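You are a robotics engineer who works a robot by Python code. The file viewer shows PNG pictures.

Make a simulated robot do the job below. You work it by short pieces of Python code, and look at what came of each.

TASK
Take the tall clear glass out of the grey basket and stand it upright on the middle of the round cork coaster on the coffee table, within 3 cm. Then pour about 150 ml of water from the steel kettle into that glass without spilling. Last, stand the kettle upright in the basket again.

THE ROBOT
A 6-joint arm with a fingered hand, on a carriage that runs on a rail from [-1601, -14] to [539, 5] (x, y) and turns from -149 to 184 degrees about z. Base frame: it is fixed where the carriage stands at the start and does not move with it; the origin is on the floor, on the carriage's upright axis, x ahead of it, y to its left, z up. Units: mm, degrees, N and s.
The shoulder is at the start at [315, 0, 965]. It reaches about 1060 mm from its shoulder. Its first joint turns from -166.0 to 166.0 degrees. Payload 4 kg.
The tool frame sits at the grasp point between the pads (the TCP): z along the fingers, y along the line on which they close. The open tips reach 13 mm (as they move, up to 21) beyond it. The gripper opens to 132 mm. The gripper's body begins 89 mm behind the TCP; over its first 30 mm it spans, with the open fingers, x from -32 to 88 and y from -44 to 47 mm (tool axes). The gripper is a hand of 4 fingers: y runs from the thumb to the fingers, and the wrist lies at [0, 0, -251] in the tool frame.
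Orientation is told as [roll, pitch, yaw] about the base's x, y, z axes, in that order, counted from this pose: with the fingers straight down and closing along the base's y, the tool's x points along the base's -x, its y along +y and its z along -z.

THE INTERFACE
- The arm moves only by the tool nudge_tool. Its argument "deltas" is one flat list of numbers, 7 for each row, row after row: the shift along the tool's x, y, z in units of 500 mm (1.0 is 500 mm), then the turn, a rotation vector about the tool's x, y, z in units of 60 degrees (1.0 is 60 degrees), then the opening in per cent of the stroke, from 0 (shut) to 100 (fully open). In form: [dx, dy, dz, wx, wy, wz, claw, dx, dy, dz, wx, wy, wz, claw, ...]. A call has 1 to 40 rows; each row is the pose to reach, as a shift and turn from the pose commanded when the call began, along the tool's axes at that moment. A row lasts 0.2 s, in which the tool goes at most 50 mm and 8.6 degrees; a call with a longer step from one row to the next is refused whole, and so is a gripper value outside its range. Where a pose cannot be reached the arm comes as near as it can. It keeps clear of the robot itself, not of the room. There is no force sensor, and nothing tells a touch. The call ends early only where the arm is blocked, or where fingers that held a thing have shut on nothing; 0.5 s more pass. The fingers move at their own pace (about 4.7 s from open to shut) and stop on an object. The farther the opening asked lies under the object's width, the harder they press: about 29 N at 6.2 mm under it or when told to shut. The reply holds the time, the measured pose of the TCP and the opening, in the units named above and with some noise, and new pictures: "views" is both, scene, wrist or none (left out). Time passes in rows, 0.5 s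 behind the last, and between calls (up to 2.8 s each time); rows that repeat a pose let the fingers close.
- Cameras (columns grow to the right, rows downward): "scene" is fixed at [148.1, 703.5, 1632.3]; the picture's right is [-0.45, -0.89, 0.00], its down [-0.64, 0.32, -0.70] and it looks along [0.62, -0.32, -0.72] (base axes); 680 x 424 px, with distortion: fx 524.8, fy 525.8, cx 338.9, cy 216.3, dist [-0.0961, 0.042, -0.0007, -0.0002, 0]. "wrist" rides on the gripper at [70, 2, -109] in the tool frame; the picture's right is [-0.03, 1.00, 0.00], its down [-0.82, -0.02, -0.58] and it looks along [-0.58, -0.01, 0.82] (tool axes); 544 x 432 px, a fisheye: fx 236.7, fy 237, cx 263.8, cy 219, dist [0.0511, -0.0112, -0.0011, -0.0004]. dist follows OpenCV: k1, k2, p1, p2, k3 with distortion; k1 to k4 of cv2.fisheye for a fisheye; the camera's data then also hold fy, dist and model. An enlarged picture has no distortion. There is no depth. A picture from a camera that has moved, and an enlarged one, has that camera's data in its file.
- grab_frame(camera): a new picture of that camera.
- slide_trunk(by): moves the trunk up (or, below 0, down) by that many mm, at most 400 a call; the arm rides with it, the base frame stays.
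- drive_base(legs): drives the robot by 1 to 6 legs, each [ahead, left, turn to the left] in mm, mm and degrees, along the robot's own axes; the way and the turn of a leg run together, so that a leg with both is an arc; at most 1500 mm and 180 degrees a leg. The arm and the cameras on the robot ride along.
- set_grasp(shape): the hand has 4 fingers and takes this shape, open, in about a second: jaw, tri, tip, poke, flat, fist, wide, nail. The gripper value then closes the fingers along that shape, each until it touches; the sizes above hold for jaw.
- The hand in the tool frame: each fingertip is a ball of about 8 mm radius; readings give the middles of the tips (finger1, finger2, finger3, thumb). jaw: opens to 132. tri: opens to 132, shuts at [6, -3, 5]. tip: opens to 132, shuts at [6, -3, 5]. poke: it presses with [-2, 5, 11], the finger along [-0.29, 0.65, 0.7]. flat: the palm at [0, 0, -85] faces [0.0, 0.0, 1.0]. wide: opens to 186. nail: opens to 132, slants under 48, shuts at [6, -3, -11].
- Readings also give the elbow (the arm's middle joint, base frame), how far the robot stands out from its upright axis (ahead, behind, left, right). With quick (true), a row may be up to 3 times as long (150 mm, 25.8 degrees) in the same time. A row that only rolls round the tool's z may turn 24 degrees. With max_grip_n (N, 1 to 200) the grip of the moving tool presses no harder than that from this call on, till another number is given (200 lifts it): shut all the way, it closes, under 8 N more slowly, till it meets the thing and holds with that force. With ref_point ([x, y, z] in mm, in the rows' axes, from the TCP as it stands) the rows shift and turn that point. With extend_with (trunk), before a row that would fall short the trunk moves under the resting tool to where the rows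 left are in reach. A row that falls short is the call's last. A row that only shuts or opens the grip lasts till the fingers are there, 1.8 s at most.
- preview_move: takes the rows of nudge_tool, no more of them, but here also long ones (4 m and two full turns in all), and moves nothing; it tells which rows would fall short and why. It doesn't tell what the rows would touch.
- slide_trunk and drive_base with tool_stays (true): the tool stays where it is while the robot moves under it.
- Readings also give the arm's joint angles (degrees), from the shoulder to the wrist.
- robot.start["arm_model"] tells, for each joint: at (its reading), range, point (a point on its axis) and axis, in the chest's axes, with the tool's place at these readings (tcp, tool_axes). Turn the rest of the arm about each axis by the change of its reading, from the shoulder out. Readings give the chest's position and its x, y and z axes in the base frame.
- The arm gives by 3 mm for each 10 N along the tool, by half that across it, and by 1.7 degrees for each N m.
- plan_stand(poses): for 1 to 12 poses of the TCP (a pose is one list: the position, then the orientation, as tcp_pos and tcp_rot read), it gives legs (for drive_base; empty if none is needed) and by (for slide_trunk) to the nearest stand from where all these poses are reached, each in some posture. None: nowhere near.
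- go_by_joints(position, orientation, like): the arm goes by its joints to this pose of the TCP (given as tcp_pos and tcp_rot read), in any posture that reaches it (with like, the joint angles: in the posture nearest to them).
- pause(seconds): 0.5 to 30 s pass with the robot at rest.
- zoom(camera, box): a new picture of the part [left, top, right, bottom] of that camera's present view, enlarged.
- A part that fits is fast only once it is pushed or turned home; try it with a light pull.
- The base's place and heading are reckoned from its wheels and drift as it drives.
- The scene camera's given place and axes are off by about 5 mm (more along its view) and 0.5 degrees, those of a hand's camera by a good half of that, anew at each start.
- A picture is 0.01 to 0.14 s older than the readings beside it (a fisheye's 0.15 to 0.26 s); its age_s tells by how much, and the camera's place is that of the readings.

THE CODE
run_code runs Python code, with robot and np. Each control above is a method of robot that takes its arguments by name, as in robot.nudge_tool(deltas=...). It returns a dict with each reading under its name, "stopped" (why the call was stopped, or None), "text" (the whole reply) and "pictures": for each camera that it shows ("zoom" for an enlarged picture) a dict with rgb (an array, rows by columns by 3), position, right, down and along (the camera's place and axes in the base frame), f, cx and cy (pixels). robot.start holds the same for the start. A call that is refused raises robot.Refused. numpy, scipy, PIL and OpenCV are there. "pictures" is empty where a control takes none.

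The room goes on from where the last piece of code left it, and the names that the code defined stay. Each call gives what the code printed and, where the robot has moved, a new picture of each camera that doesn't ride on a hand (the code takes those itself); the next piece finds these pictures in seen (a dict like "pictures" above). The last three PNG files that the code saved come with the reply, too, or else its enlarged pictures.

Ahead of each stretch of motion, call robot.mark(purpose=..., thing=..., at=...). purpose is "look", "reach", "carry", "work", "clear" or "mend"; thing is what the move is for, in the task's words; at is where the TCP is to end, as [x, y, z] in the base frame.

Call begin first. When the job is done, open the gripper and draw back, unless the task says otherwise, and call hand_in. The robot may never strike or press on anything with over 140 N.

Request:
begin()

```text
The code runs in /workdir/runs/start0.
time: 0.0
tcp_pos: [738.7, 127.3, 906.9]
tcp_rot: [0.1, -0.1, 0.0]
gripper_width: 131.8
shape: jaw
fingertips: [[18.0, 74.1, 4.7], [-17.3, 74.0, 5.1], [-18.1, -73.6, 5.5], [19.1, -74.1, 5.5]]
joint angles: [-16.7, 12.2, 0.0, 118.2, 0.0, 49.5, -73.3]
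elbow: [438.3, 38.5, 1370.3]
trunk travel left (down, up): [-280.0, 349.0]
robot x, y, heading: [-1.9, 1.3, -0.3]
stands out: [796.0, 1832.0, 292.0, 238.0]
chest position: [314.4, -0.1, 965.8]
chest axes: [[1.0, 0.0, 0.0], [0.0, 1.0, 0.0], [0.0, 0.0, 1.0]]
at 0 s; pictures: scene
```

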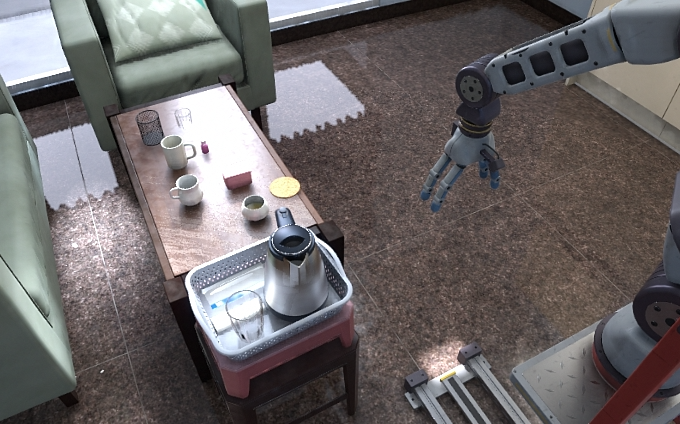

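```python
import numpy as np, cv2
from PIL import Image
s=robot.start
for k,v in s.items():
    if k!='pictures': print(k, v)
for k,v in s['pictures'].items():
    print(k,{a:b for a,b in v.items() if a!='rgb'})
z=robot.zoom(camera='scene',box=[170,190,370,380])
print(z['text'])
print({a:(b if a!='rgb' else b.shape) for a,b in z['pictures']['zoom'].items()})
Image.fromarray(z['pictures']['zoom']['rgb']).save('z1.png')
z2=robot.zoom(camera='scene',box=[100,80,340,280])
Image.fromarray(z2['pictures']['zoom']['rgb']).save('z2.png')
w=robot.grab_frame(camera='wrist')
print({a:(b if a!='rgb' else b.shape) for a,b in w['pictures']['wrist'].items()})
Image.fromarray(w['pictures']['wrist']['rgb']).save('w.png')
```

```text
stopped None
text time: 0.0
tcp_pos: [738.7, 127.3, 906.9]
tcp_rot: [0.1, -0.1, 0.0]
gripper_width: 131.8
shape: jaw
fingertips: [[18.0, 74.1, 4.7], [-17.3, 74.0, 5.1], [-18.1, -73.6, 5.5], [19.1, -74.1, 5.5]]
joint angles: [-16.7, 12.2, 0.0, 118.2, 0.0, 49.5, -73.3]
elbow: [438.3, 38.5, 1370.3]
trunk travel left (down, up): [-280.0, 349.0]
robot x, y, heading: [-1.9, 1.3, -0.3]
stands out: [796.0, 1832.0, 292.0, 238.0]
chest position: [314.4, -0.1, 965.8]
chest axes: [[1.0, 0.0, 0.0], [0.0, 1.0, 0.0], [0.0, 0.0, 1.0]]
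time 0.0
tcp_pos [738.7, 127.3, 906.9]
tcp_rot [0.1, -0.1, 0.0]
gripper_width 131.8
shape jaw
fingertips [[18.0, 74.1, 4.7], [-17.3, 74.0, 5.1], [-18.1, -73.6, 5.5], [19.1, -74.1, 5.5]]
joint angles [-16.7, 12.2, 0.0, 118.2, 0.0, 49.5, -73.3]
elbow [438.3, 38.5, 1370.3]
trunk travel left (down, up) [-280.0, 349.0]
robot x, y, heading [-1.9, 1.3, -0.3]
stands out [796.0, 1832.0, 292.0, 238.0]
chest position [314.4, -0.1, 965.8]
chest axes [[1.0, 0.0, 0.0], [0.0, 1.0, 0.0], [0.0, 0.0, 1.0]]
arm_model {'at': [-16.68, 12.16, 0.0, 118.24, -0.01, 49.55, -73.32], 'range': [[-164.0, 164.0], [-84.0, 118.0], [0.0, 0.0], [2.0, 147.0], [-164.0, 164.0], [-115.0, 115.0], [-172.0, 172.0]], 'point': [[0.0, 0.0, -162.5], [0.0, 0.0, 0.0], [25.7, 7.7, 124.3], [123.1, 36.9, 406.0], [235.7, 70.6, 358.6], [422.2, 126.5, 192.9], [422.3, 126.5, 122.9]], 'axis': [[0.0, 0.0, -1.0], [-0.2871, 0.9579, 0.0], [0.0, 0.0, 0.0], [-0.2871, 0.9579, 0.0], [0.7295, 0.2186, -0.6481], [-0.2871, 0.9579, -0.0001], [0.001, 0.0002, -1.0]], 'slides': [False, False, False, False, False, False, False], 'tcp': [422.5, 126.6, -58.5], 'tool_axes': [[-1.0, -0.0001, -0.001], [-0.0001, 1.0, 0.0002], [0.001, 0.0002, -1.0]]}
scene {'position': array([ 148.1,  703.5, 1632.3]), 'right': array([-0.4527, -0.8917,  0.    ]), 'down': array([-0.6376,  0.3237, -0.699 ]), 'along': array([ 0.6233, -0.3164, -0.7151]), 'f': 524.8, 'cx': 338.9, 'cy': 216.3, 'fy': 525.8, 'dist': array([-0.0961,  0.042 , -0.0007, -0.0002,  0.    ]), 'model': 'radial', 'age_s': 0.128}
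wrist {'position': array([ 668.3,  129. , 1015.1]), 'right': array([2.520e-02, 9.997e-01, 1.000e-04]), 'down': array([ 0.816 , -0.0207,  0.5777]), 'along': array([ 0.5775, -0.0144, -0.8163]), 'f': 236.7, 'cx': 263.8, 'cy': 219.0, 'fy': 237.0, 'dist': array([ 0.0511, -0.0112, -0.0011, -0.0004]), 'model': 'fisheye', 'age_s': 0.203}
2.19 times; it has an f, cx and cy of its own
{'position': array([ 148.1,  703.5, 1632.3]), 'right': array([-0.4527, -0.8917,  0.    ]), 'down': array([-0.6376,  0.3237, -0.699 ]), 'along': array([ 0.6233, -0.3164, -0.7151]), 'f': 1151.6, 'cx': 494.2, 'cy': 57.9, 'age_s': 0.128, 'rgb': (423, 680, 3)}
{'position': array([ 668.3,  129. , 1015.1]), 'right': array([2.520e-02, 9.997e-01, 1.000e-04]), 'down': array([ 0.816 , -0.0207,  0.5777]), 'along': array([ 0.5775, -0.0144, -0.8163]), 'f': 236.7, 'cx': 263.8, 'cy': 219.0, 'fy': 237.0, 'dist': array([ 0.0511, -0.0112, -0.0011, -0.0004]), 'model': 'fisheye', 'age_s': 0.203, 'rgb': (432, 544, 3)}
at 0 s; pictures: z1.png, z2.png, w.png
```

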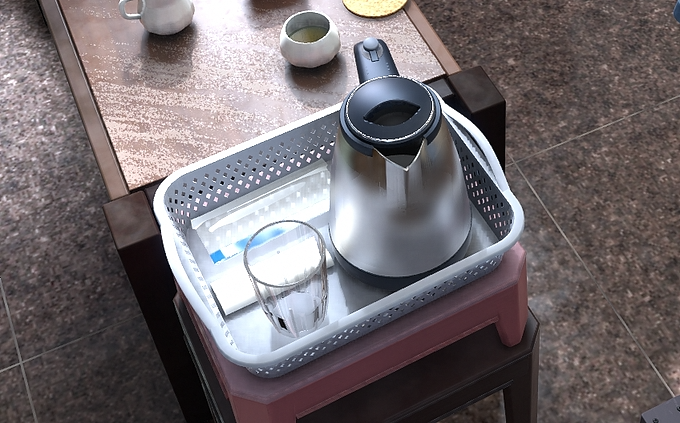

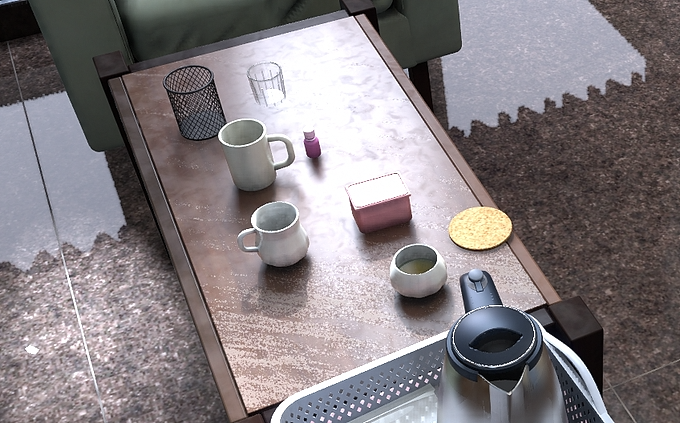

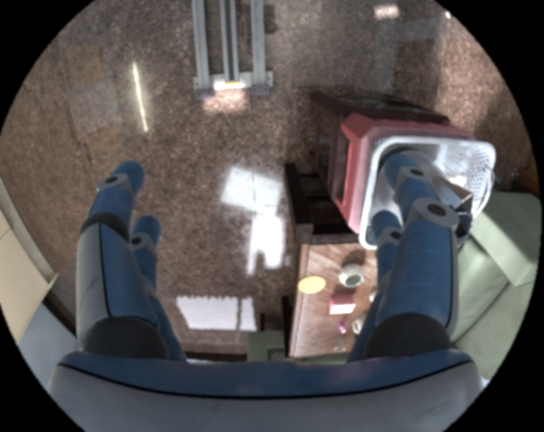

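```python
from scipy.spatial.transform import Rotation as Rot
from scipy.optimize import least_squares
P={}
def zm(name,cam,box,scale=1):
    z=robot.zoom(camera=cam,box=box); p=z['pictures']['zoom']; P[name]=p
    im=p['rgb']
    Image.fromarray(im).save(name+'.png')
    print(name,z['text'],im.shape,p['f'],p['cx'],p['cy'])
    return p
def ray(p,u,v):
    if 'dist' in p and p.get('model'):
        K=np.array([[p['f'],0,p['cx']],[0,p['fy'],p['cy']],[0,0,1]])
        pt=np.array([[[u,v]]],float)
        if p['model']=='fisheye': x=cv2.fisheye.undistortPoints(pt,K,np.array(p['dist']))
        else: x=cv2.undistortPoints(pt,K,np.array(p['dist']))
        x,y=x[0,0]
    else:
        x=(u-p['cx'])/p['f']; y=(v-p['cy'])/p.get('fy',p['f'])
    d=x*np.array(p['right'])+y*np.array(p['down'])+np.array(p['along'])
    return np.array(p['position'],float), d/np.linalg.norm(d)
def proj(p,X):
    X=np.atleast_2d(np.array(X,float))-p['position']
    c=np.stack([X@p['right'],X@p['down'],X@p['along']],1)
    if 'dist' in p and p.get('model'):
        K=np.array([[p['f'],0,p['cx']],[0,p['fy'],p['cy']],[0,0,1]])
        if p['model']=='fisheye':
            r=np.hypot(c[:,0],c[:,1]); th=np.arctan2(r,c[:,2]); k=p['dist']
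            td=th*(1+k[0]*th**2+k[1]*th**4+k[2]*th**6+k[3]*th**8)
            return np.stack([p['f']*td*c[:,0]/r+p['cx'],p['fy']*td*c[:,1]/r+p['cy']],1)
        o,_=cv2.projectPoints(c[:,None],np.zeros(3),np.zeros(3),K,np.array(p['dist']))
        return o[:,0]
    return np.stack([p['f']*c[:,0]/c[:,2]+p['cx'],p.get('fy',p['f'])*c[:,1]/c[:,2]+p['cy']],1)
def atz(p,u,v,z):
    o,d=ray(p,u,v); return o+d*(z-o[2])/d[2]
def tri(*obs):
    A=np.zeros((3,3));b=np.zeros(3);R=[]
    for p,u,v in obs:
        o,d=ray(p,u,v);M=np.eye(3)-np.outer(d,d);A+=M;b+=M@o;R.append((o,M))
    X=np.linalg.solve(A,b)
    return X,[round(float(np.linalg.norm(M@(X-o))),1) for o,M in R]
np.set_printoptions(precision=1,suppress=True)
P['z1']=z['pictures']['zoom'];P['z2']=z2['pictures']['zoom'];P['w0']=w['pictures']['wrist'];P['s0']=robot.start['pictures']['scene']
zm('k1','scene',[230,195,360,325])
zm('wz1','wrist',[280,220,400,360])
zm('wz2','wrist',[340,100,520,260])
```

```text
k1 3.24 times; it has an f, cx and cy of its own (423, 680, 3) 1699.0 483.3 69.0
wz1 3.09 times; it has an f, cx and cy of its own (544, 544, 3) 731.5 -17.6 -3.2
wz2 0.95 times; it has an f, cx and cy of its own (544, 544, 3) 224.7 62.0 481.6
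at 0 s; pictures: k1.png, wz1.png, wz2.png
```

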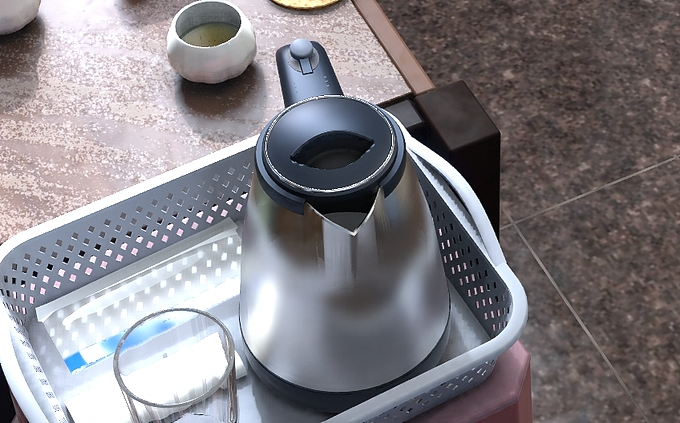

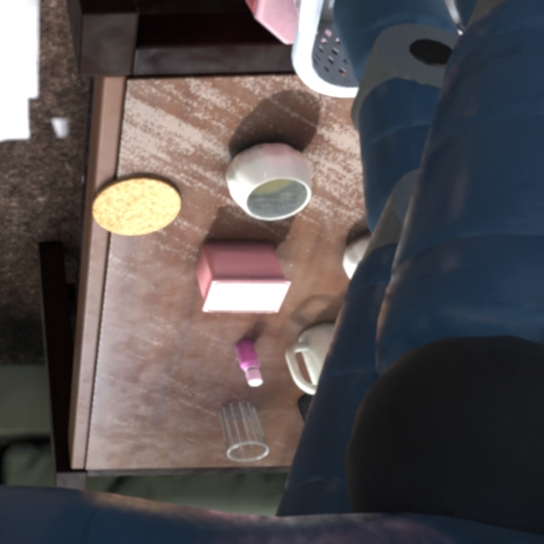

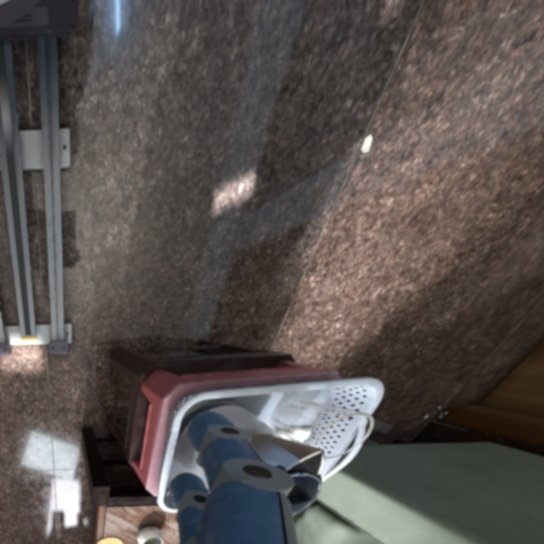

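```python
print('coaster',tri((P['z2'],480,227),(P['wz1'],137,206)))
print('bowl rim',tri((P['z2'],415,260),(P['wz1'],277,198)))
print('bottle top',tri((P['z2'],309,130),(P['wz1'],255,382)))
print('box corners',tri((P['z2'],356,207),(P['wz1'],290,282)),tri((P['z2'],410,194),(P['wz1'],212,281)))
print('small glass rim',tri((P['z2'],265,72),(P['wz1'],247,451)))
zm('wz3','wrist',[425,150,495,240])
zm('g1','scene',[210,275,285,350])
zm('c1','scene',[250,155,325,225])
```

```text
coaster (array([1355.8,  288.4,  471.7]), [4.0, 4.0])
bowl rim (array([1284. ,  417.7,  520.1]), [2.7, 2.7])
bottle top (array([1659.1,  466.1,  518.6]), [2.5, 2.5])
box corners (array([1426.8,  459.8,  525.5]), [4.4, 4.4]) (array([1427.5,  373. ,  520. ]), [2.4, 2.4])
small glass rim (array([1849.1,  488.4,  523.9]), [3.0, 3.0])
wz3 3.56 times; it has an f, cx and cy of its own (544, 544, 3) 842.1 -665.9 399.3
g1 5.54 times; it has an f, cx and cy of its own (423, 680, 3) 2909.5 851.1 -325.7
c1 6.04 times; it has an f, cx and cy of its own (423, 680, 3) 3170.4 651.2 370.8
at 0 s; pictures: wz3.png, g1.png, c1.png
```

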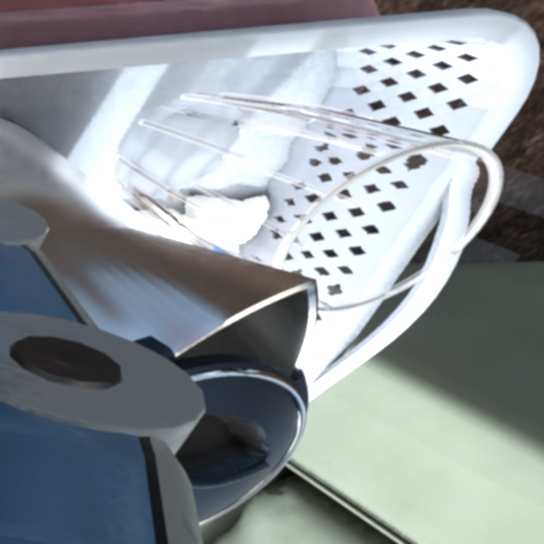

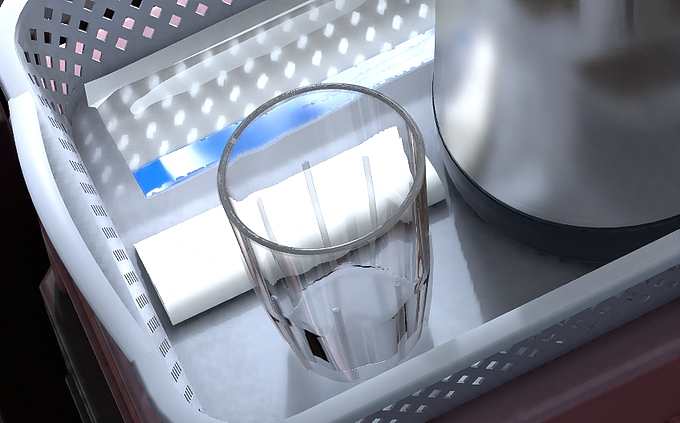

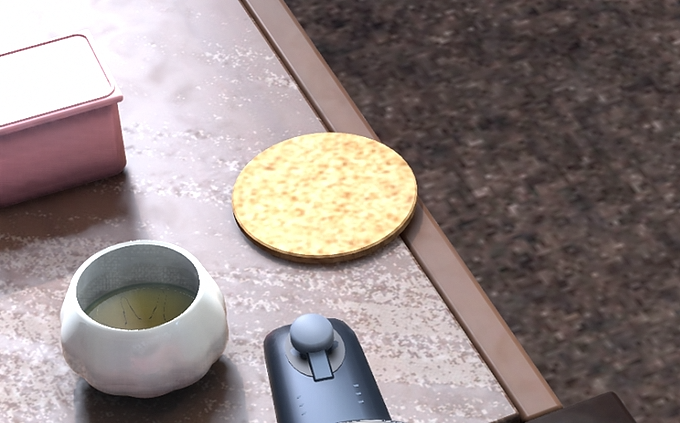

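```python
def fitcircle(obs,x0,fixz=None):
    def f(x):
        r=[]
        zc=x[2] if fixz is None else fixz
        for p,pts in obs:
            t=np.linspace(0,2*np.pi,1441)
            C=np.stack([x[0]+x[3]*np.cos(t),x[1]+x[3]*np.sin(t),zc+0*t],1)
            q=proj(p,C)
            for u,v in pts:
                d=np.hypot(q[:,0]-u,q[:,1]-v);i=d.argmin();i=min(max(i,1),len(t)-2)
                tt=q[i+1]-q[i-1];n=np.array([-tt[1],tt[0]])/np.linalg.norm(tt)
                r.append((np.array([u,v])-q[i])@n)
        return np.array(r)
    s=least_squares(f,x0,diff_step=1e-4)
    return s.x,np.sqrt(np.mean(s.fun**2))
g_rim=[(P['g1'],[(220,185),(226,152),(255,112),(300,90),(335,86),(380,96),(411,123),(422,160),(411,198),(380,231),(335,250),(295,252),(255,238),(230,212)]),
 (P['wz3'],[(280,255),(300,215),(345,182),(400,156),(450,143),(485,152),(497,180),(485,215),(455,250),(410,282),(360,303),(325,308)])]
print('glass rim',fitcircle(g_rim,[780,550,780,40]))
print('spout',tri((P['k1'],354,235),(P['wz3'],314,280)))
k_lid=[(P['k1'],[(264,150),(272,122),(300,102),(335,96),(370,106),(392,128),(395,150),(380,176),(350,190),(315,193),(282,180)]),
 (P['wz3'],[(195,378),(230,371),(270,377),(296,396),(301,420),(290,452),(260,488),(215,520)])]
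print('lid',fitcircle(k_lid,[830,430,860,45]))
co=[(P['c1'],[(233,200),(243,170),(280,142),(330,132),(380,143),(410,168),(417,192),(403,226),(365,249),(320,256),(270,248),(242,226)]),
 (P['wz1'],[(93,210),(105,188),(140,177),(170,183),(181,200),(170,221),(135,234),(105,229)])]
print('coaster',fitcircle(co,[1355,288,471,45]))
print(fitcircle([g_rim[0]],[780,550,780,40],780))
```

```text
glass rim (array([836.9, 588.4, 669. ,  40. ]), np.float64(3.723012798347236))
spout (array([811.2, 461.3, 757.1]), [1.6, 1.6])
lid (array([888. , 445.5, 763.7, -45.3]), np.float64(1.1909224315407314))
coaster (array([1357.9,  287.1,  471.9,   50. ]), np.float64(2.5583261979147607))
(array([759.3, 602. , 780. ,  35.2]), np.float64(0.5510738342663912))
at 0 s; pictures: none, as the robot has not moved
```

```python
# glass base, kettle base by known axis
def fit_on_axis(p,pts,xy,z0,r0):
    def f(x):
        t=np.linspace(0,2*np.pi,1441)
        q=proj(p,np.stack([xy[0]+x[1]*np.cos(t),xy[1]+x[1]*np.sin(t),x[0]+0*t],1))
        return [np.hypot(q[:,0]-u,q[:,1]-v).min() for u,v in pts]
    s=least_squares(f,[z0,r0],diff_step=1e-3);return s.x,np.sqrt(np.mean(s.fun**2))
gr=fitcircle([g_rim[0]],[837,588,669,40],669);print(gr)
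kl=fitcircle([k_lid[0]],[888,445,764,45],764);print(kl)
print('glass base',fit_on_axis(P['g1'],[(295,352),(315,372),(350,382),(385,372),(412,350)],gr[0][:2],545,30))
print('kettle base top',fit_on_axis(P['k1'],[(241,320),(255,358),(290,384),(340,392),(400,376),(435,348),(449,312)],kl[0][:2],560,80))
print('kettle base bot',fit_on_axis(P['k1'],[(255,375),(290,402),(335,412),(430,368)],kl[0][:2],540,80))
for zz in (740,760,780):
    print(zz,'handle',[atz(P['c1'],u,v,zz) for u,v in [(267,335),(345,320),(277,420),(390,418),(311,333)]])
for zz in (600,620,640):
    print(zz,'basket',[atz(P['z1'],u,v,zz) for u,v in [(160,190),(245,370),(522,225),(425,85)]])
print('basket corner', tri((P['z1'],238,365),(P['wz3'],520,25)))
print('rail end',atz(P['s0'],405,395,0),atz(P['s0'],480,360,0))
print('stool leg',atz(P['s0'],352,415,0))
print('table', [atz(P['z2'],u,v,466) for u,v in [(548,305),(245,412),(355,17),(125,75)]])
zm('s_a','scene',[400,30,560,230])
zm('s_b','scene',[380,200,680,424])
zm('wz4','wrist',[330,110,500,270])
```

```text
(array([ 838.9,  588.7, -553.9,   39.8]), np.float64(0.5510737665655223))
(array([888.8, 445.5, 764. ,  45. ]), np.float64(0.8144795918294677))
glass base (array([554. ,  27.9]), np.float64(0.4818434365309175))
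kettle base top (array([580.8,  79.8]), np.float64(0.9852117019896142))
kettle base bot (array([557.9,  80.9]), np.float64(2.302214019148028))
740 handle [array([1012.8,  436. ,  740. ]), array([1006.6,  405. ,  740. ]), array([967.7, 450.1, 740. ]), array([948.9, 410.6, 740. ]), array([1005.9,  420. ,  740. ])]
760 handle [array([993.5, 442. , 760. ]), array([987.4, 411.7, 760. ]), array([949.4, 455.8, 760. ]), array([930.9, 417.2, 760. ]), array([986.7, 426.3, 760. ])]
780 handle [array([974.1, 448. , 780. ]), array([968.1, 418.4, 780. ]), array([931. , 461.5, 780. ]), array([913. , 423.8, 780. ]), array([967.5, 432.7, 780. ])]
600 basket [array([1032.8,  676.9,  600. ]), array([774. , 662.7, 600. ]), array([805.3, 335.7, 600. ]), array([1044.9,  343.4,  600. ])]
620 basket [array([1015.6,  677.4,  620. ]), array([761.9, 663.5, 620. ]), array([792.6, 342.8, 620. ]), array([1027.5,  350.4,  620. ])]
640 basket [array([998.5, 677.9, 640. ]), array([749.8, 664.3, 640. ]), array([779.9, 349.9, 640. ]), array([1010.1,  357.3,  640. ])]
basket corner (array([769.4, 666.1, 608.8]), [6.7, 6.7])
rail end [739.  159.2   0. ] [ 728.2 -140.2   -0. ]
stool leg [758.2 346.6   0. ]
table [array([1164.3,  261.2,  466. ]), array([1169.4,  710.6,  466. ]), array([2049.1,  266.2,  466. ]), array([2051.1,  709.4,  466. ])]
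s_a 2.07 times; it has an f, cx and cy of its own (423, 680, 3) 1085.3 41.8 394.4
s_b 1.81 times; it has an f, cx and cy of its own (423, 680, 3) 949.5 19.4 30.1
wz4 1.75 times; it has an f, cx and cy of its own (544, 544, 3) 413.1 -119.0 359.2
at 0 s; pictures: s_a.png, s_b.png, wz4.png
```

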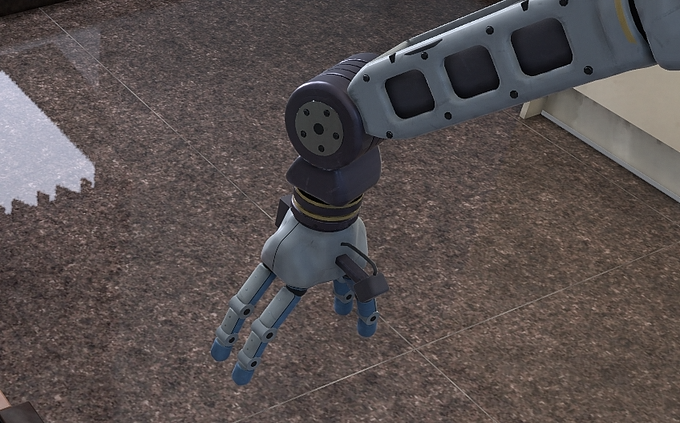

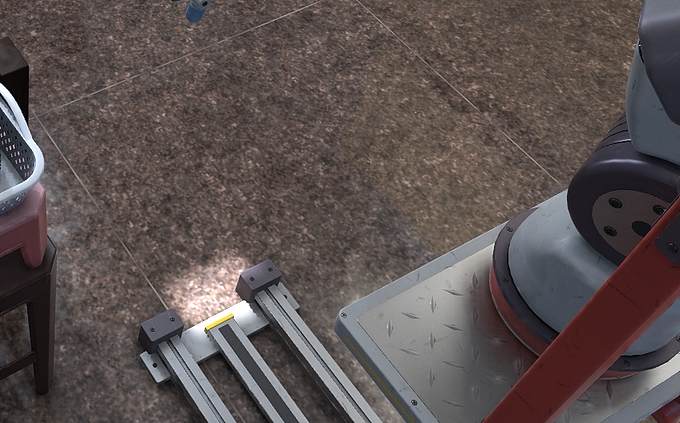

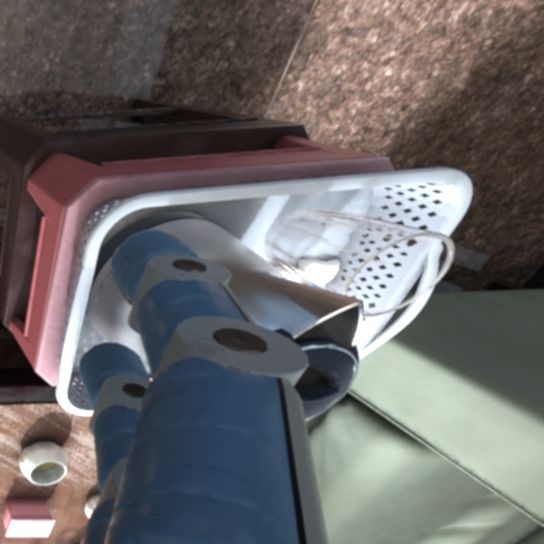

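```python
from scipy.spatial.transform import Slerp
from scipy.interpolate import CubicSpline, PchipInterpolator
AM=robot.start['arm_model']
R0=np.diag([-1.,1,-1])
def rpy2R(r): return Rot.from_euler('xyz',r,degrees=True).as_matrix()@R0
def R2rpy(R): return Rot.from_matrix(R@R0.T).as_euler('xyz',degrees=True)
def rz(a): return Rot.from_euler('z',a,degrees=True).as_matrix()
def rv(ax,a): ax=np.array(ax,float); return Rot.from_rotvec(ax/np.linalg.norm(ax)*np.radians(a)).as_matrix()
def fk(q):
    p=np.array(AM['tcp'],float);R=np.array(AM['tool_axes']).T
    for i in range(6,-1,-1):
        if i==2: continue
        M=rv(AM['axis'][i],q[i]-AM['at'][i]);o=np.array(AM['point'][i])
        p=o+M@(p-o);R=M@R
    return p,R
idx=[0,1,3,4,5,6]
def ik(p,R,chest,q0):
    def f(x):
        q=np.zeros(7);q[idx]=x;a,B=fk(q)
        return np.r_[a+chest-p,200*Rot.from_matrix(B@R.T).as_rotvec()]
    s=least_squares(f,np.array(q0,float)[idx]);q=np.zeros(7);q[idx]=s.x
    rg=np.array(AM['range']);m=np.minimum(q-rg[:,0],rg[:,1]-q)[idx].min()
    return q,np.linalg.norm(s.fun),m
def toolR(head,down):
    # tool z along heading, pitched 'down' below horizontal; tool x (camera) on top
    h=np.array([np.cos(np.radians(head)),np.sin(np.radians(head)),0]);d=np.radians(down)
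    z=h*np.cos(d)-np.array([0,0,1])*np.sin(d);x=h*np.sin(d)+np.array([0,0,1])*np.cos(d)
    return np.stack([x,np.cross(z,x),z],1)
q0=AM['at']
for bx in (100,150,200):
    ch=np.array([316+bx,0,965.8])
    print(bx,[ik(np.array([838,588,zz]),rpy2R([0,0,-60]),ch,q0) for zz in (644,900)])
for bx in (400,480,535):
  for cz in (965.8,1150):
    ch=np.array([316+bx,0,cz]);print('base',bx,cz)
    print(' coaster',ik(np.array([1358,287,565]),rpy2R([0,0,-12]),ch,q0))
    for dn in (0,20,45,70):
        print(' handle',dn,ik(np.array([990,424,720]),toolR(168,dn),ch,[-40,30,0,90,30,80,-60]))
```

```text
100 [(array([-54.3,  66.5,   0. ,  62.1,  -0. ,  51.5,  24.3]), np.float64(1.1750728370033384e-13), np.float64(51.530114339223246)), (array([-54.3,  49.9,   0. ,  54.9,  -0. ,  75.2,  24.3]), np.float64(5.505210650504103e-10), np.float64(39.75235131643635))]
150 [(array([-57.7,  62.7,   0. ,  70.7,  -0. ,  46.6,  27.7]), np.float64(6.410551588108782e-10), np.float64(55.302371932758994)), (array([-57.7,  44.9,   0. ,  64.4,  -0. ,  70.7,  27.7]), np.float64(1.3182666187056292e-11), np.float64(44.28509680238108))]
200 [(array([-61.3,  59.7,   0. ,  77.7,  -0. ,  42.6,  31.3]), np.float64(1.6190319594348794e-10), np.float64(58.277486105816664)), (array([-61.3,  40.9,   0. ,  71.8,  -0. ,  67.3,  31.3]), np.float64(2.2886841825502997e-12), np.float64(47.72993198173093))]
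base 400 965.8
 coaster (array([-24.1,  71.7,   0. ,  64.8,  -0. ,  43.6, -53.9]), np.float64(1.3149710869458809e-12), np.float64(46.340344338249565))
 handle 0 (array([-35.6,  76.1,   0. ,  74.8,  51.4, 109.2, -67.7]), np.float64(8.654624081866152e-13), np.float64(5.821832353687043))
 handle 20 (array([-36.6,  65.1,   0. ,  84. ,  44.8,  91.5, -67.3]), np.float64(4.822399409784913e-13), np.float64(23.505122259117485))
 handle 45 (array([-40.8,  52. ,   0. ,  96. ,  37.4,  68.1, -62.9]), np.float64(2.3960881505040523e-13), np.float64(46.91079401211944))
 handle 70 (array([-48.6,  41.6,   0. , 107. ,  25.2,  44.4, -49.6]), np.float64(3.5384717430882727e-13), np.float64(39.970607549007426))
base 400 1150
 coaster (array([-24.1,  96.3,   0. ,  40.5,  -0. ,  43.1, -53.9]), np.float64(1.8042876223763215e-10), np.float64(21.66445775569217))
 handle 0 (array([-35.6, 102.9,   0. ,  44.8,  52.3, 111.1, -65. ]), np.float64(1.8538318805684043e-10), np.float64(3.855398374423501))
 handle 20 (array([-36.6,  88. ,   0. ,  65.4,  44.8,  88.4, -70.4]), np.float64(7.77926651490467e-13), np.float64(26.602462683991234))
 handle 45 (array([-40.8,  73.3,   0. ,  85.3,  40.7,  59.8, -70.4]), np.float64(1.3094504566812148e-10), np.float64(44.680149383814395))
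 handle 70 (array([-48.6,  63.2,   0. , 100.4,  34.9,  31.4, -61.7]), np.float64(1.660443960885397e-13), np.float64(46.643845720436076))
base 480 965.8
 coaster (array([-27.1,  64.1,   0. ,  84.1,  -0. ,  31.8, -51. ]), np.float64(4.484054420814666e-13), np.float64(53.888660976251785))
 handle 0 (array([-40.2,  71.5,   0. ,  89.3,  53.8, 101.6, -74.7]), np.float64(1.5094897894679313e-12), np.float64(13.403354812286054))
 handle 20 (array([-41.4,  60.5,   0. ,  97.5,  49.4,  83.8, -72.4]), np.float64(8.754076819153834e-13), np.float64(31.156059355063405))
 handle 45 (array([-46.5,  47.6,   0. , 107.7,  43.6,  60.9, -65.9]), np.float64(3.728913176754645e-13), np.float64(39.34582954437492))
 handle 70 (array([-55.6,  37.7,   0. , 116.2,  30.9,  38.1, -48.9]), np.float64(1.4431604499838631e-11), np.float64(30.76093193754396))
base 480 1150
 coaster (array([-27.1,  86.8,   0. ,  66.4,   0. ,  26.8, -51. ]), np.float64(1.04116072634525e-13), np.float64(31.215785018045693))
 handle 0 (array([-40.2,  96.4,   0. ,  64.8,  53.7, 101.4, -75. ]), np.float64(2.896543145015329e-13), np.float64(13.604776230208245))
 handle 20 (array([-41.4,  83.7,   0. ,  80.5,  50. ,  79.8, -77.2]), np.float64(2.7895363345765485e-13), np.float64(34.31950301711099))
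 handle 45 (array([-46.5,  70.2,   0. ,  97.1,  49.4,  52.5, -76.4]), np.float64(1.7441364035494567e-13), np.float64(47.788574914988644))
 handle 70 (array([-55.6,  61. ,   0. , 109.4,  48. ,  25.2, -68.9]), np.float64(5.023689910775928e-13), np.float64(37.56281228197027))
base 535 965.8
 coaster (array([-29.5,  60.3,   0. ,  94.8,   0. ,  24.8, -48.5]), np.float64(1.0977733773407259e-12), np.float64(52.178806772041625))
 handle 0 (array([-44. ,  69.4,   0. ,  97.5,  56.7,  97.3, -79.1]), np.float64(6.649396037291314e-11), np.float64(17.72914397036392))
 handle 20 (array([-45.4,  58.2,   0. , 105.3,  53.6,  79.4, -75.9]), np.float64(1.7956203620173947e-11), np.float64(35.59240943180386))
 handle 45 (array([-51. ,  45.2,   0. , 114.4,  49.1,  56.6, -68.1]), np.float64(3.868863124704167e-11), np.float64(32.586319693019405))
 handle 70 (array([-61.2,  35.7,   0. , 121.4,  35.6,  34.2, -48.4]), np.float64(3.308176955352131e-13), np.float64(25.621652920149018))
base 535 1150
 coaster (array([-29.5,  83.2,   0. ,  78.4,   0. ,  18.4, -48.5]), np.float64(4.3655444977596374e-10), np.float64(34.80011039524116))
 handle 0 (array([-44. ,  94. ,   0. ,  74.3,  56.5,  96.5, -80.3]), np.float64(3.296309885375915e-13), np.float64(18.52438051313061))
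 handle 20 (array([-45.4,  81.9,   0. ,  88.7,  54.9,  75.3, -81.8]), np.float64(5.948256014324423e-13), np.float64(36.12424165468252))
 handle 45 (array([-51. ,  68.9,   0. , 103.8,  57.1,  48.7, -81.3]), np.float64(3.446167485455269e-12), np.float64(43.1920362202424))
 handle 70 (array([-61.2,  60.1,   0. , 114.4,  60.1,  22.2, -76. ]), np.float64(2.955737350465341e-13), np.float64(32.57445801748206))
at 0 s; pictures: none, as the robot has not moved
```

```python
S={'p':None,'R':None,'claw':100.,'last':robot.start}
def sync(r):
    S['p']=np.array(r['tcp_pos'],float);S['R']=rpy2R(r['tcp_rot']);S['last']=r
def rows_of(poses):
    rows=[]
    for p,R,c in poses:
        d=S['R'].T@(np.array(p)-S['p'])/500
        w=np.degrees(Rot.from_matrix(S['R'].T@R).as_rotvec())/60
        rows+=[float(x) for x in (*d,*w,c)]
    return rows
def brief(r):
    print('t',r['time'],'pos',r['tcp_pos'],'rot',r['tcp_rot'],'w',r['gripper_width'],'stopped',r['stopped'],'q',r['joint angles'])
def send(poses,**kw):
    r=robot.nudge_tool(deltas=rows_of(poses),**kw)
    S['last']=r;S['claw']=poses[-1][2]
    if r['stopped']: print(r['text']);sync(r)
    else: S['p']=np.array(poses[-1][0],float);S['R']=poses[-1][1]
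    brief(r);return r
def path(wps,step=40,astep=7,ease=True,n=None):
    # wps: list of (p,R,claw) after the present commanded pose; smooth path
    W=[(S['p'],S['R'],S['claw'])]+[(np.array(p,float),R,c) for p,R,c in wps]
    L=[0]
    for a,b in zip(W[:-1],W[1:]):
        L.append(L[-1]+max(np.linalg.norm(a[0]-b[0])/step,np.degrees(Rot.from_matrix(a[1].T@b[1]).magnitude())/astep,1e-3))
    L=np.array(L)
    fp=PchipInterpolator(L,np.array([w[0] for w in W]));fr=Slerp(L,Rot.from_matrix([w[1] for w in W]))
    if n is None: n=int(np.ceil(L[-1]*(1.35 if ease else 1)))+(1 if ease else 0)
    v=np.ones(n)
    if ease:
        u=(np.arange(n)+.5)/n;v=np.minimum(1,np.minimum(u,1-u)/0.25)
    s=np.clip(np.cumsum(v)/v.sum()*L[-1],0,L[-1])
    return [(fp(t),fr(t).as_matrix(),float(np.interp(t,L,[w[2] for w in W]))) for t in s]
def gw(name,scale=2):
    p=robot.grab_frame(camera='wrist')['pictures']['wrist'];P[name]=p
    Image.fromarray(p['rgb']).resize((544*scale,432*scale),Image.BICUBIC).save(name+'.png');return p
def zat(name,cam,X,half):
    p=robot.grab_frame(camera=cam)['pictures'][cam];u,v=proj(p,X)[0]
    H,W=p['rgb'].shape[:2]
    return zm(name,cam,[int(max(0,u-half)),int(max(0,v-half)),int(min(W,u+half)),int(min(H,v+half))])
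robot.mark(purpose='reach',thing='tall clear glass',at=[838,588,645])
r=robot.drive_base(legs=[[100,0,0]]);print(r['text']);sync(r)
print({a:b for a,b in r['pictures']['scene'].items() if a!='rgb'})
r=send(path([([838,400,880],rpy2R([0,0,-33]),90)]))
gw('wa');zat('wa_z','wrist',[930,435,720],95)
```

```text
time: 1.4
tcp_pos: [837.1, 127.2, 904.9]
tcp_rot: [0.1, 0.0, 0.0]
gripper_width: 131.8
shape: jaw
fingertips: [[18.0, 74.1, 4.7], [-17.3, 74.0, 5.1], [-18.1, -73.6, 5.5], [19.1, -74.1, 5.5]]
joint angles: [-16.7, 12.2, 0.0, 118.2, 0.0, 49.6, -73.3]
elbow: [535.8, 38.7, 1372.4]
trunk travel left (down, up): [-280.0, 349.0]
robot x, y, heading: [104.0, -0.3, 0.2]
stands out: [796.0, 1931.0, 292.0, 238.0]
chest position: [414.5, 0.1, 964.9]
chest axes: [[1.0, -0.0002, 0.0], [0.0002, 1.0, 0.0], [0.0, 0.0, 1.0]]
{'position': array([ 148.1,  703.5, 1632.3]), 'right': array([-0.5, -0.9,  0. ]), 'down': array([-0.6,  0.3, -0.7]), 'along': array([ 0.6, -0.3, -0.7]), 'f': 524.8, 'cx': 338.9, 'cy': 216.3, 'fy': 525.8, 'dist': array([-0.1,  0. , -0. , -0. ,  0. ]), 'model': 'radial', 'age_s': 0.113}
t 3.9 pos [839.4, 400.1, 880.7] rot [0.0, -0.3, -32.9] w 120.0 stopped None q [-43.4, 30.5, 0.0, 93.8, -0.3, 55.7, -13.6]
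wa_z 2.25 times; it has an f, cx and cy of its own (544, 544, 3) 532.1 82.0 406.1
at 4 s; pictures: scene, wa.png, wa_z.png
```

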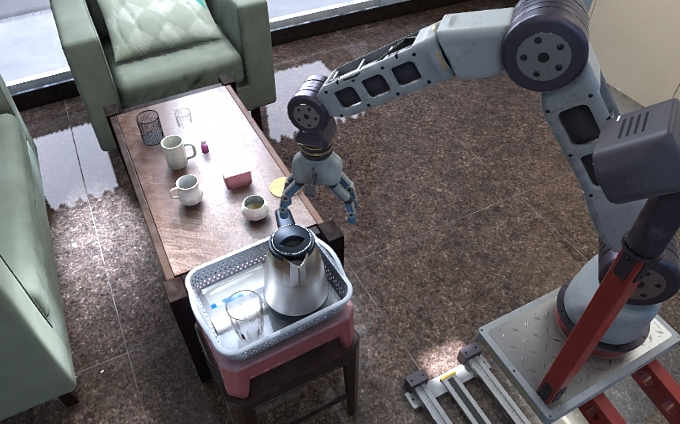

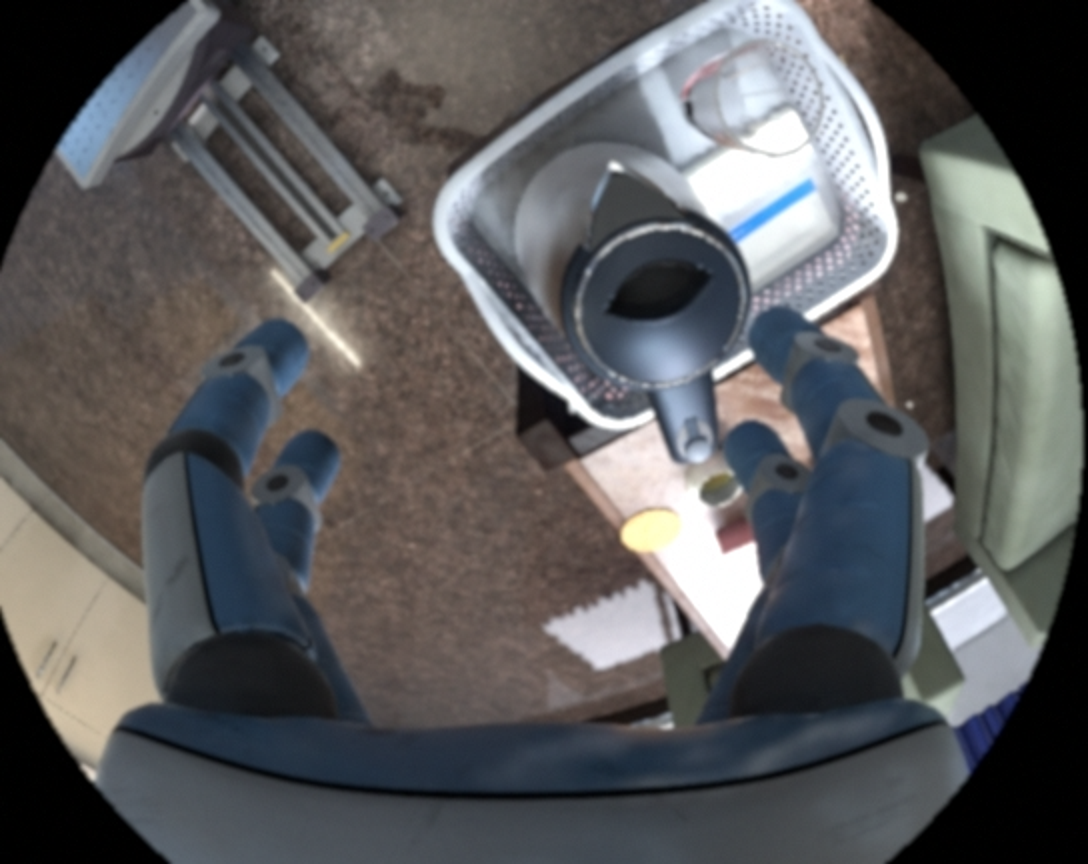

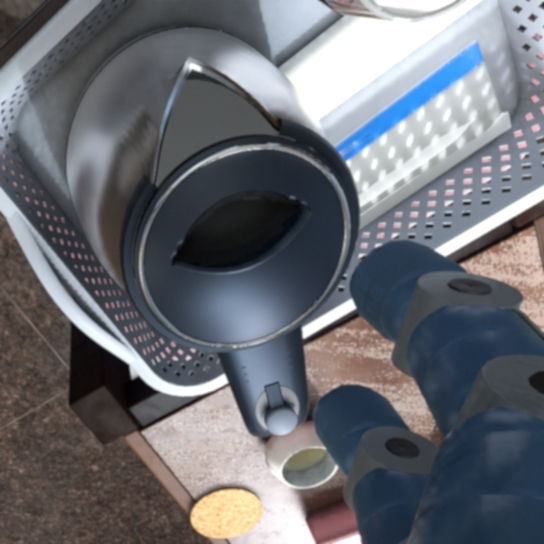

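```python
zat('wa_g','wrist',[838,588,630],40)
print('spout',tri((P['k1'],354,235),(P['wz3'],314,280),(P['wa_z'],189,60)))
print('knob',tri((P['c1'],311,333),(P['wa_z'],282,420)))
k_lid.append((P['wa_z'],[(137,265),(152,210),(195,165),(260,145),(315,160),(345,200),(345,250),(320,300),(275,335),(220,347),(170,332),(145,300)]))
print('lid',fitcircle(k_lid,[888,445,764,45]))
r=send(path([([838,520,850],rpy2R([0,0,-50]),84),([838,588,770],rpy2R([0,0,-60]),80)]))
gw('wb');zat('wb_h','wrist',[975,428,680],55);zat('wb_g','wrist',[838,588,640],70)
```

```text
wa_g 3.06 times; it has an f, cx and cy of its own (544, 544, 3) 724.8 -187.8 974.3
spout (array([811.8, 463.8, 756.6]), [2.9, 2.3, 3.3])
knob (array([967.2, 432.7, 780.2]), [0.1, 0.1])
lid (array([889.4, 449.6, 761.3,  45.2]), np.float64(3.529518799068254))
t 6.2 pos [839.2, 589.0, 772.0] rot [0.2, -0.1, -59.8] w 106.3 stopped None q [-54.3, 56.4, 0.0, 62.0, -0.3, 61.3, 24.3]
wb_h 4.22 times; it has an f, cx and cy of its own (544, 544, 3) 999.0 133.2 -93.6
wb_g 3.29 times; it has an f, cx and cy of its own (544, 544, 3) 777.6 287.4 576.5
at 6 s; pictures: scene, wb.png, wb_h.png, wb_g.png
```

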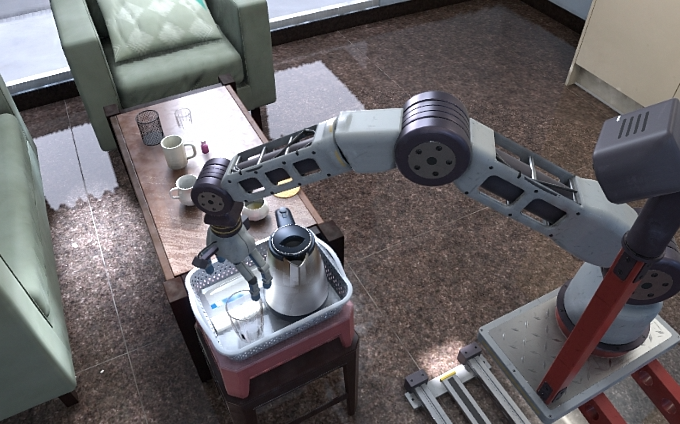

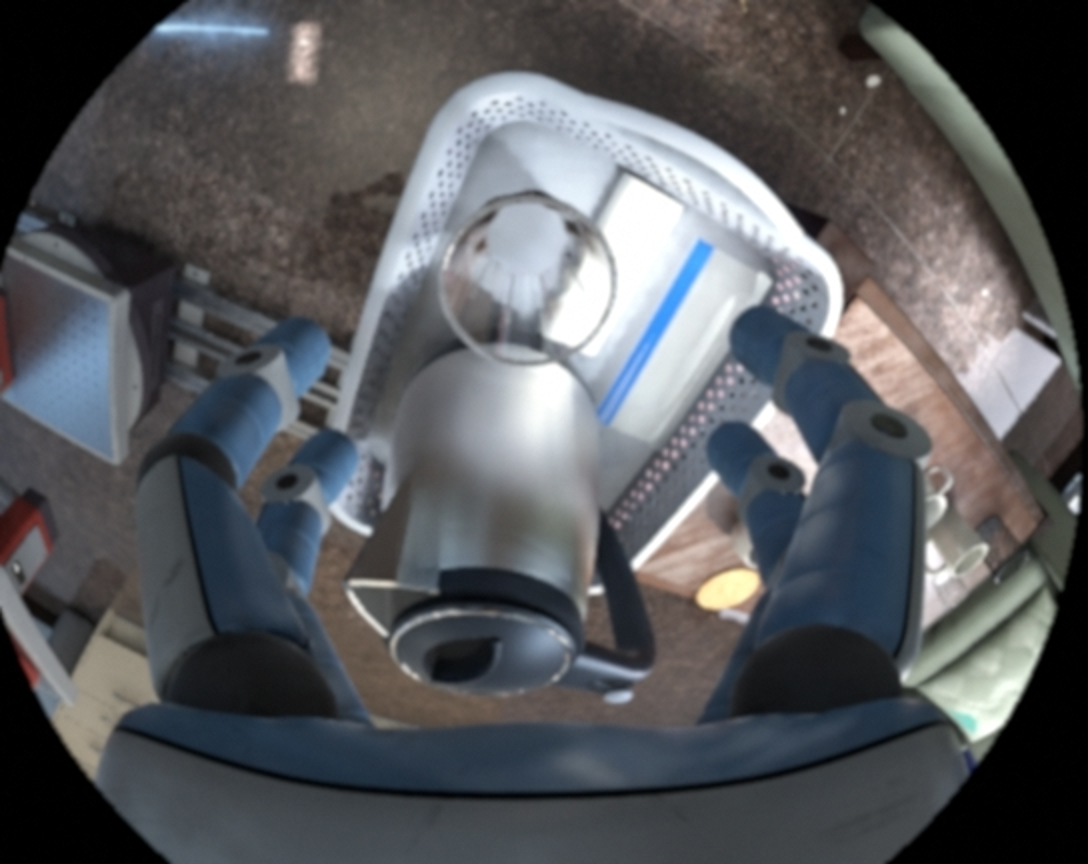

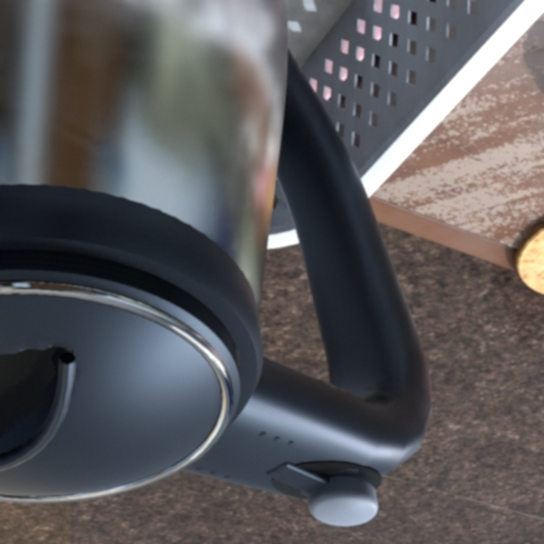

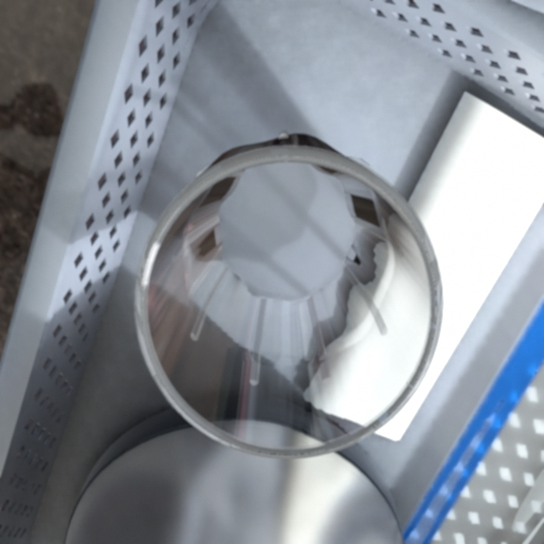

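```python
gb=(P['wb_g'],[(140,300),(153,240),(195,187),(245,160),(290,155),(350,168),(405,212),(433,270),(435,320),(412,385),(360,436),(290,455),(220,438),(165,385)])
print(fitcircle(g_rim+[gb],[838,588,669,40]))
print(fitcircle([g_rim[1],gb],[838,588,669,40]))
print(fitcircle([gb],[838,588,669,40],669))
print('knob',tri((P['wb_h'],343,502),(P['wa_z'],282,420)),tri((P['wb_h'],343,502),(P['wa_z'],282,420),(P['c1'],311,333)))
zat('wb_k','wrist',[890,448,700],105)
Image.open('wa_g.png').save('wa_g.png')
zat('wb_s','wrist',[835,460,745],45)
```

```text
(array([838.6, 591.9, 666.1,  40.4]), np.float64(5.46621327620023))
(array([838.3, 593.1, 664.7,  40.4]), np.float64(2.6599149030588833))
(array([838.2, 594.2, 673.7,  39.5]), np.float64(0.7498292490141153))
knob (array([989.3, 431.9, 755.7]), [0.4, 0.4]) (array([990.6, 428.9, 755. ]), [1.3, 3.0, 3.9])
wb_k 2.03 times; it has an f, cx and cy of its own (544, 544, 3) 479.4 336.7 95.7
wb_s 4.97 times; it has an f, cx and cy of its own (544, 544, 3) 1177.5 672.6 -140.0
at 6 s; pictures: wb_k.png, wa_g.png, wb_s.png
```

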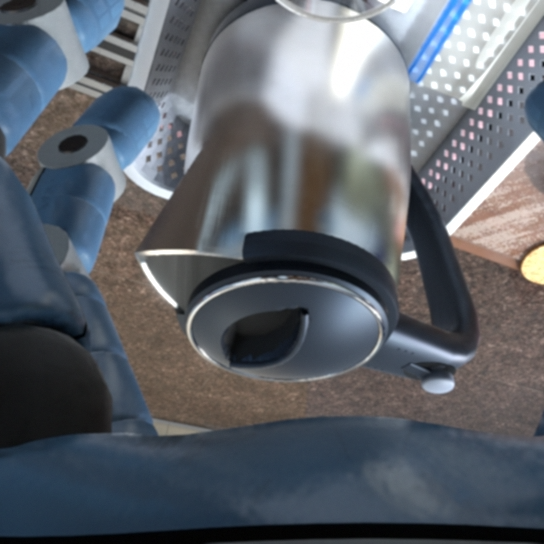

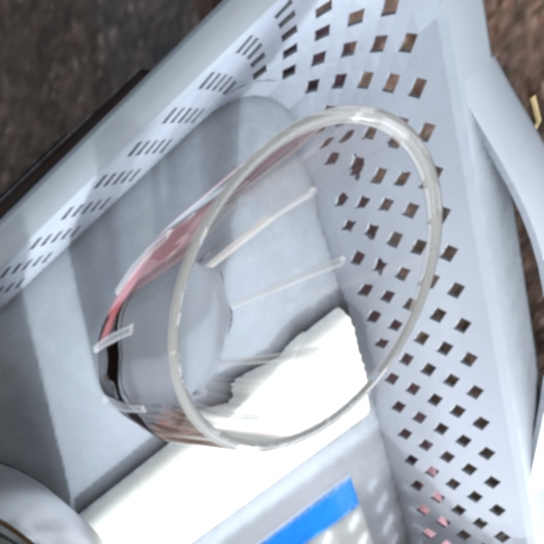

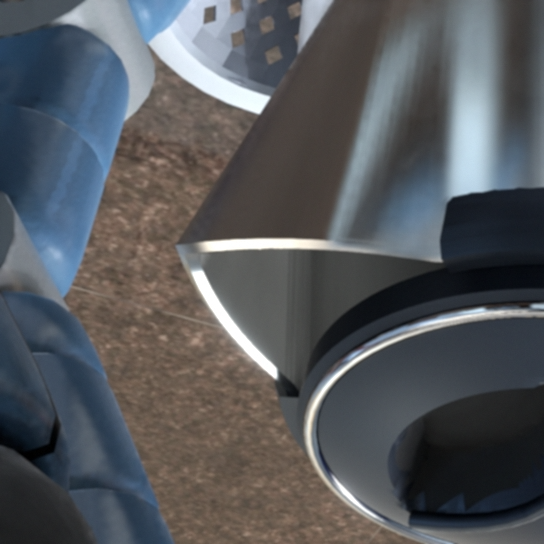

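```python
ga=(P['wa_g'],[(172,340),(185,270),(225,195),(280,142),(345,114),(395,124),(428,175),(435,235),(420,305),(380,375),(320,425),(255,444),(205,428),(178,385)])
gfit=fitcircle([g_rim[1],ga,gb],[838,588,669,40]);print(gfit)
kw=[k_lid[1],k_lid[2],(P['wb_k'],[(189,328),(200,302),(240,282),(290,277),(340,286),(375,305),(386,328),(372,355),(330,376),(280,381),(230,370),(200,352)])]
kfit=fitcircle(kw,[888,445,764,45]);print(kfit)
sp=tri((P['wb_s'],178,244),(P['wz3'],314,280),(P['wa_z'],189,60));print(sp)
G=gfit[0]
assert abs(G[0]-838)<4 and abs(G[1]-593)<4
Rg=rpy2R([0,0,-60])
pg=np.array([G[0]-1,G[1]-1,G[2]-24])
r=send(path([([pg[0],pg[1],700],Rg,78),(pg,Rg,76)],step=30))
gw('wc')
zat('wc_h','wrist',[975,432,660],50)
r=send([(pg,Rg,0),(pg,Rg,0)],max_grip_n=15);print(r['text'])
gw('wd')
```

```text
(array([837.2, 594.7, 666.6,  39.9]), np.float64(5.764935302854673))
(array([889.6, 450. , 761.8,  45. ]), np.float64(3.0351473695451348))
(array([812.7, 466.1, 754.1]), [1.9, 1.7, 1.4])
t 7.9 pos [835.9, 593.4, 644.5] rot [0.2, -0.1, -59.8] w 100.7 stopped None q [-54.7, 66.8, 0.0, 61.2, -0.4, 51.9, 24.7]
wc_h 3.33 times; it has an f, cx and cy of its own (544, 544, 3) 788.3 103.6 -351.1
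t 10.5 pos [835.8, 593.4, 644.6] rot [0.2, -0.1, -59.8] w 60.7 stopped None q [-54.7, 66.7, 0.0, 61.2, -0.4, 51.9, 24.7]
time: 10.5
tcp_pos: [835.8, 593.4, 644.6]
tcp_rot: [0.2, -0.1, -59.8]
gripper_width: 60.7
shape: jaw
fingertips: [[18.5, 37.1, 4.8], [-18.0, 41.6, 5.2], [-18.1, -41.4, 5.2], [18.9, -37.3, 5.0]]
joint angles: [-54.7, 66.7, 0.0, 61.2, -0.4, 51.9, 24.7]
elbow: [652.1, 333.4, 1098.6]
joints allow a turn about the tool's z of: [140.0, -190.0]
trunk travel left (down, up): [-280.0, 349.0]
robot x, y, heading: [101.0, -0.8, -0.2]
stands out: [811.0, 1932.0, 681.0, 237.0]
chest position: [414.2, 0.4, 965.6]
chest axes: [[1.0, -0.0002, 0.0], [0.0002, 1.0, 0.0], [0.0, 0.0, 1.0]]
at 11 s; pictures: scene, wc.png, wc_h.png, wd.png
```

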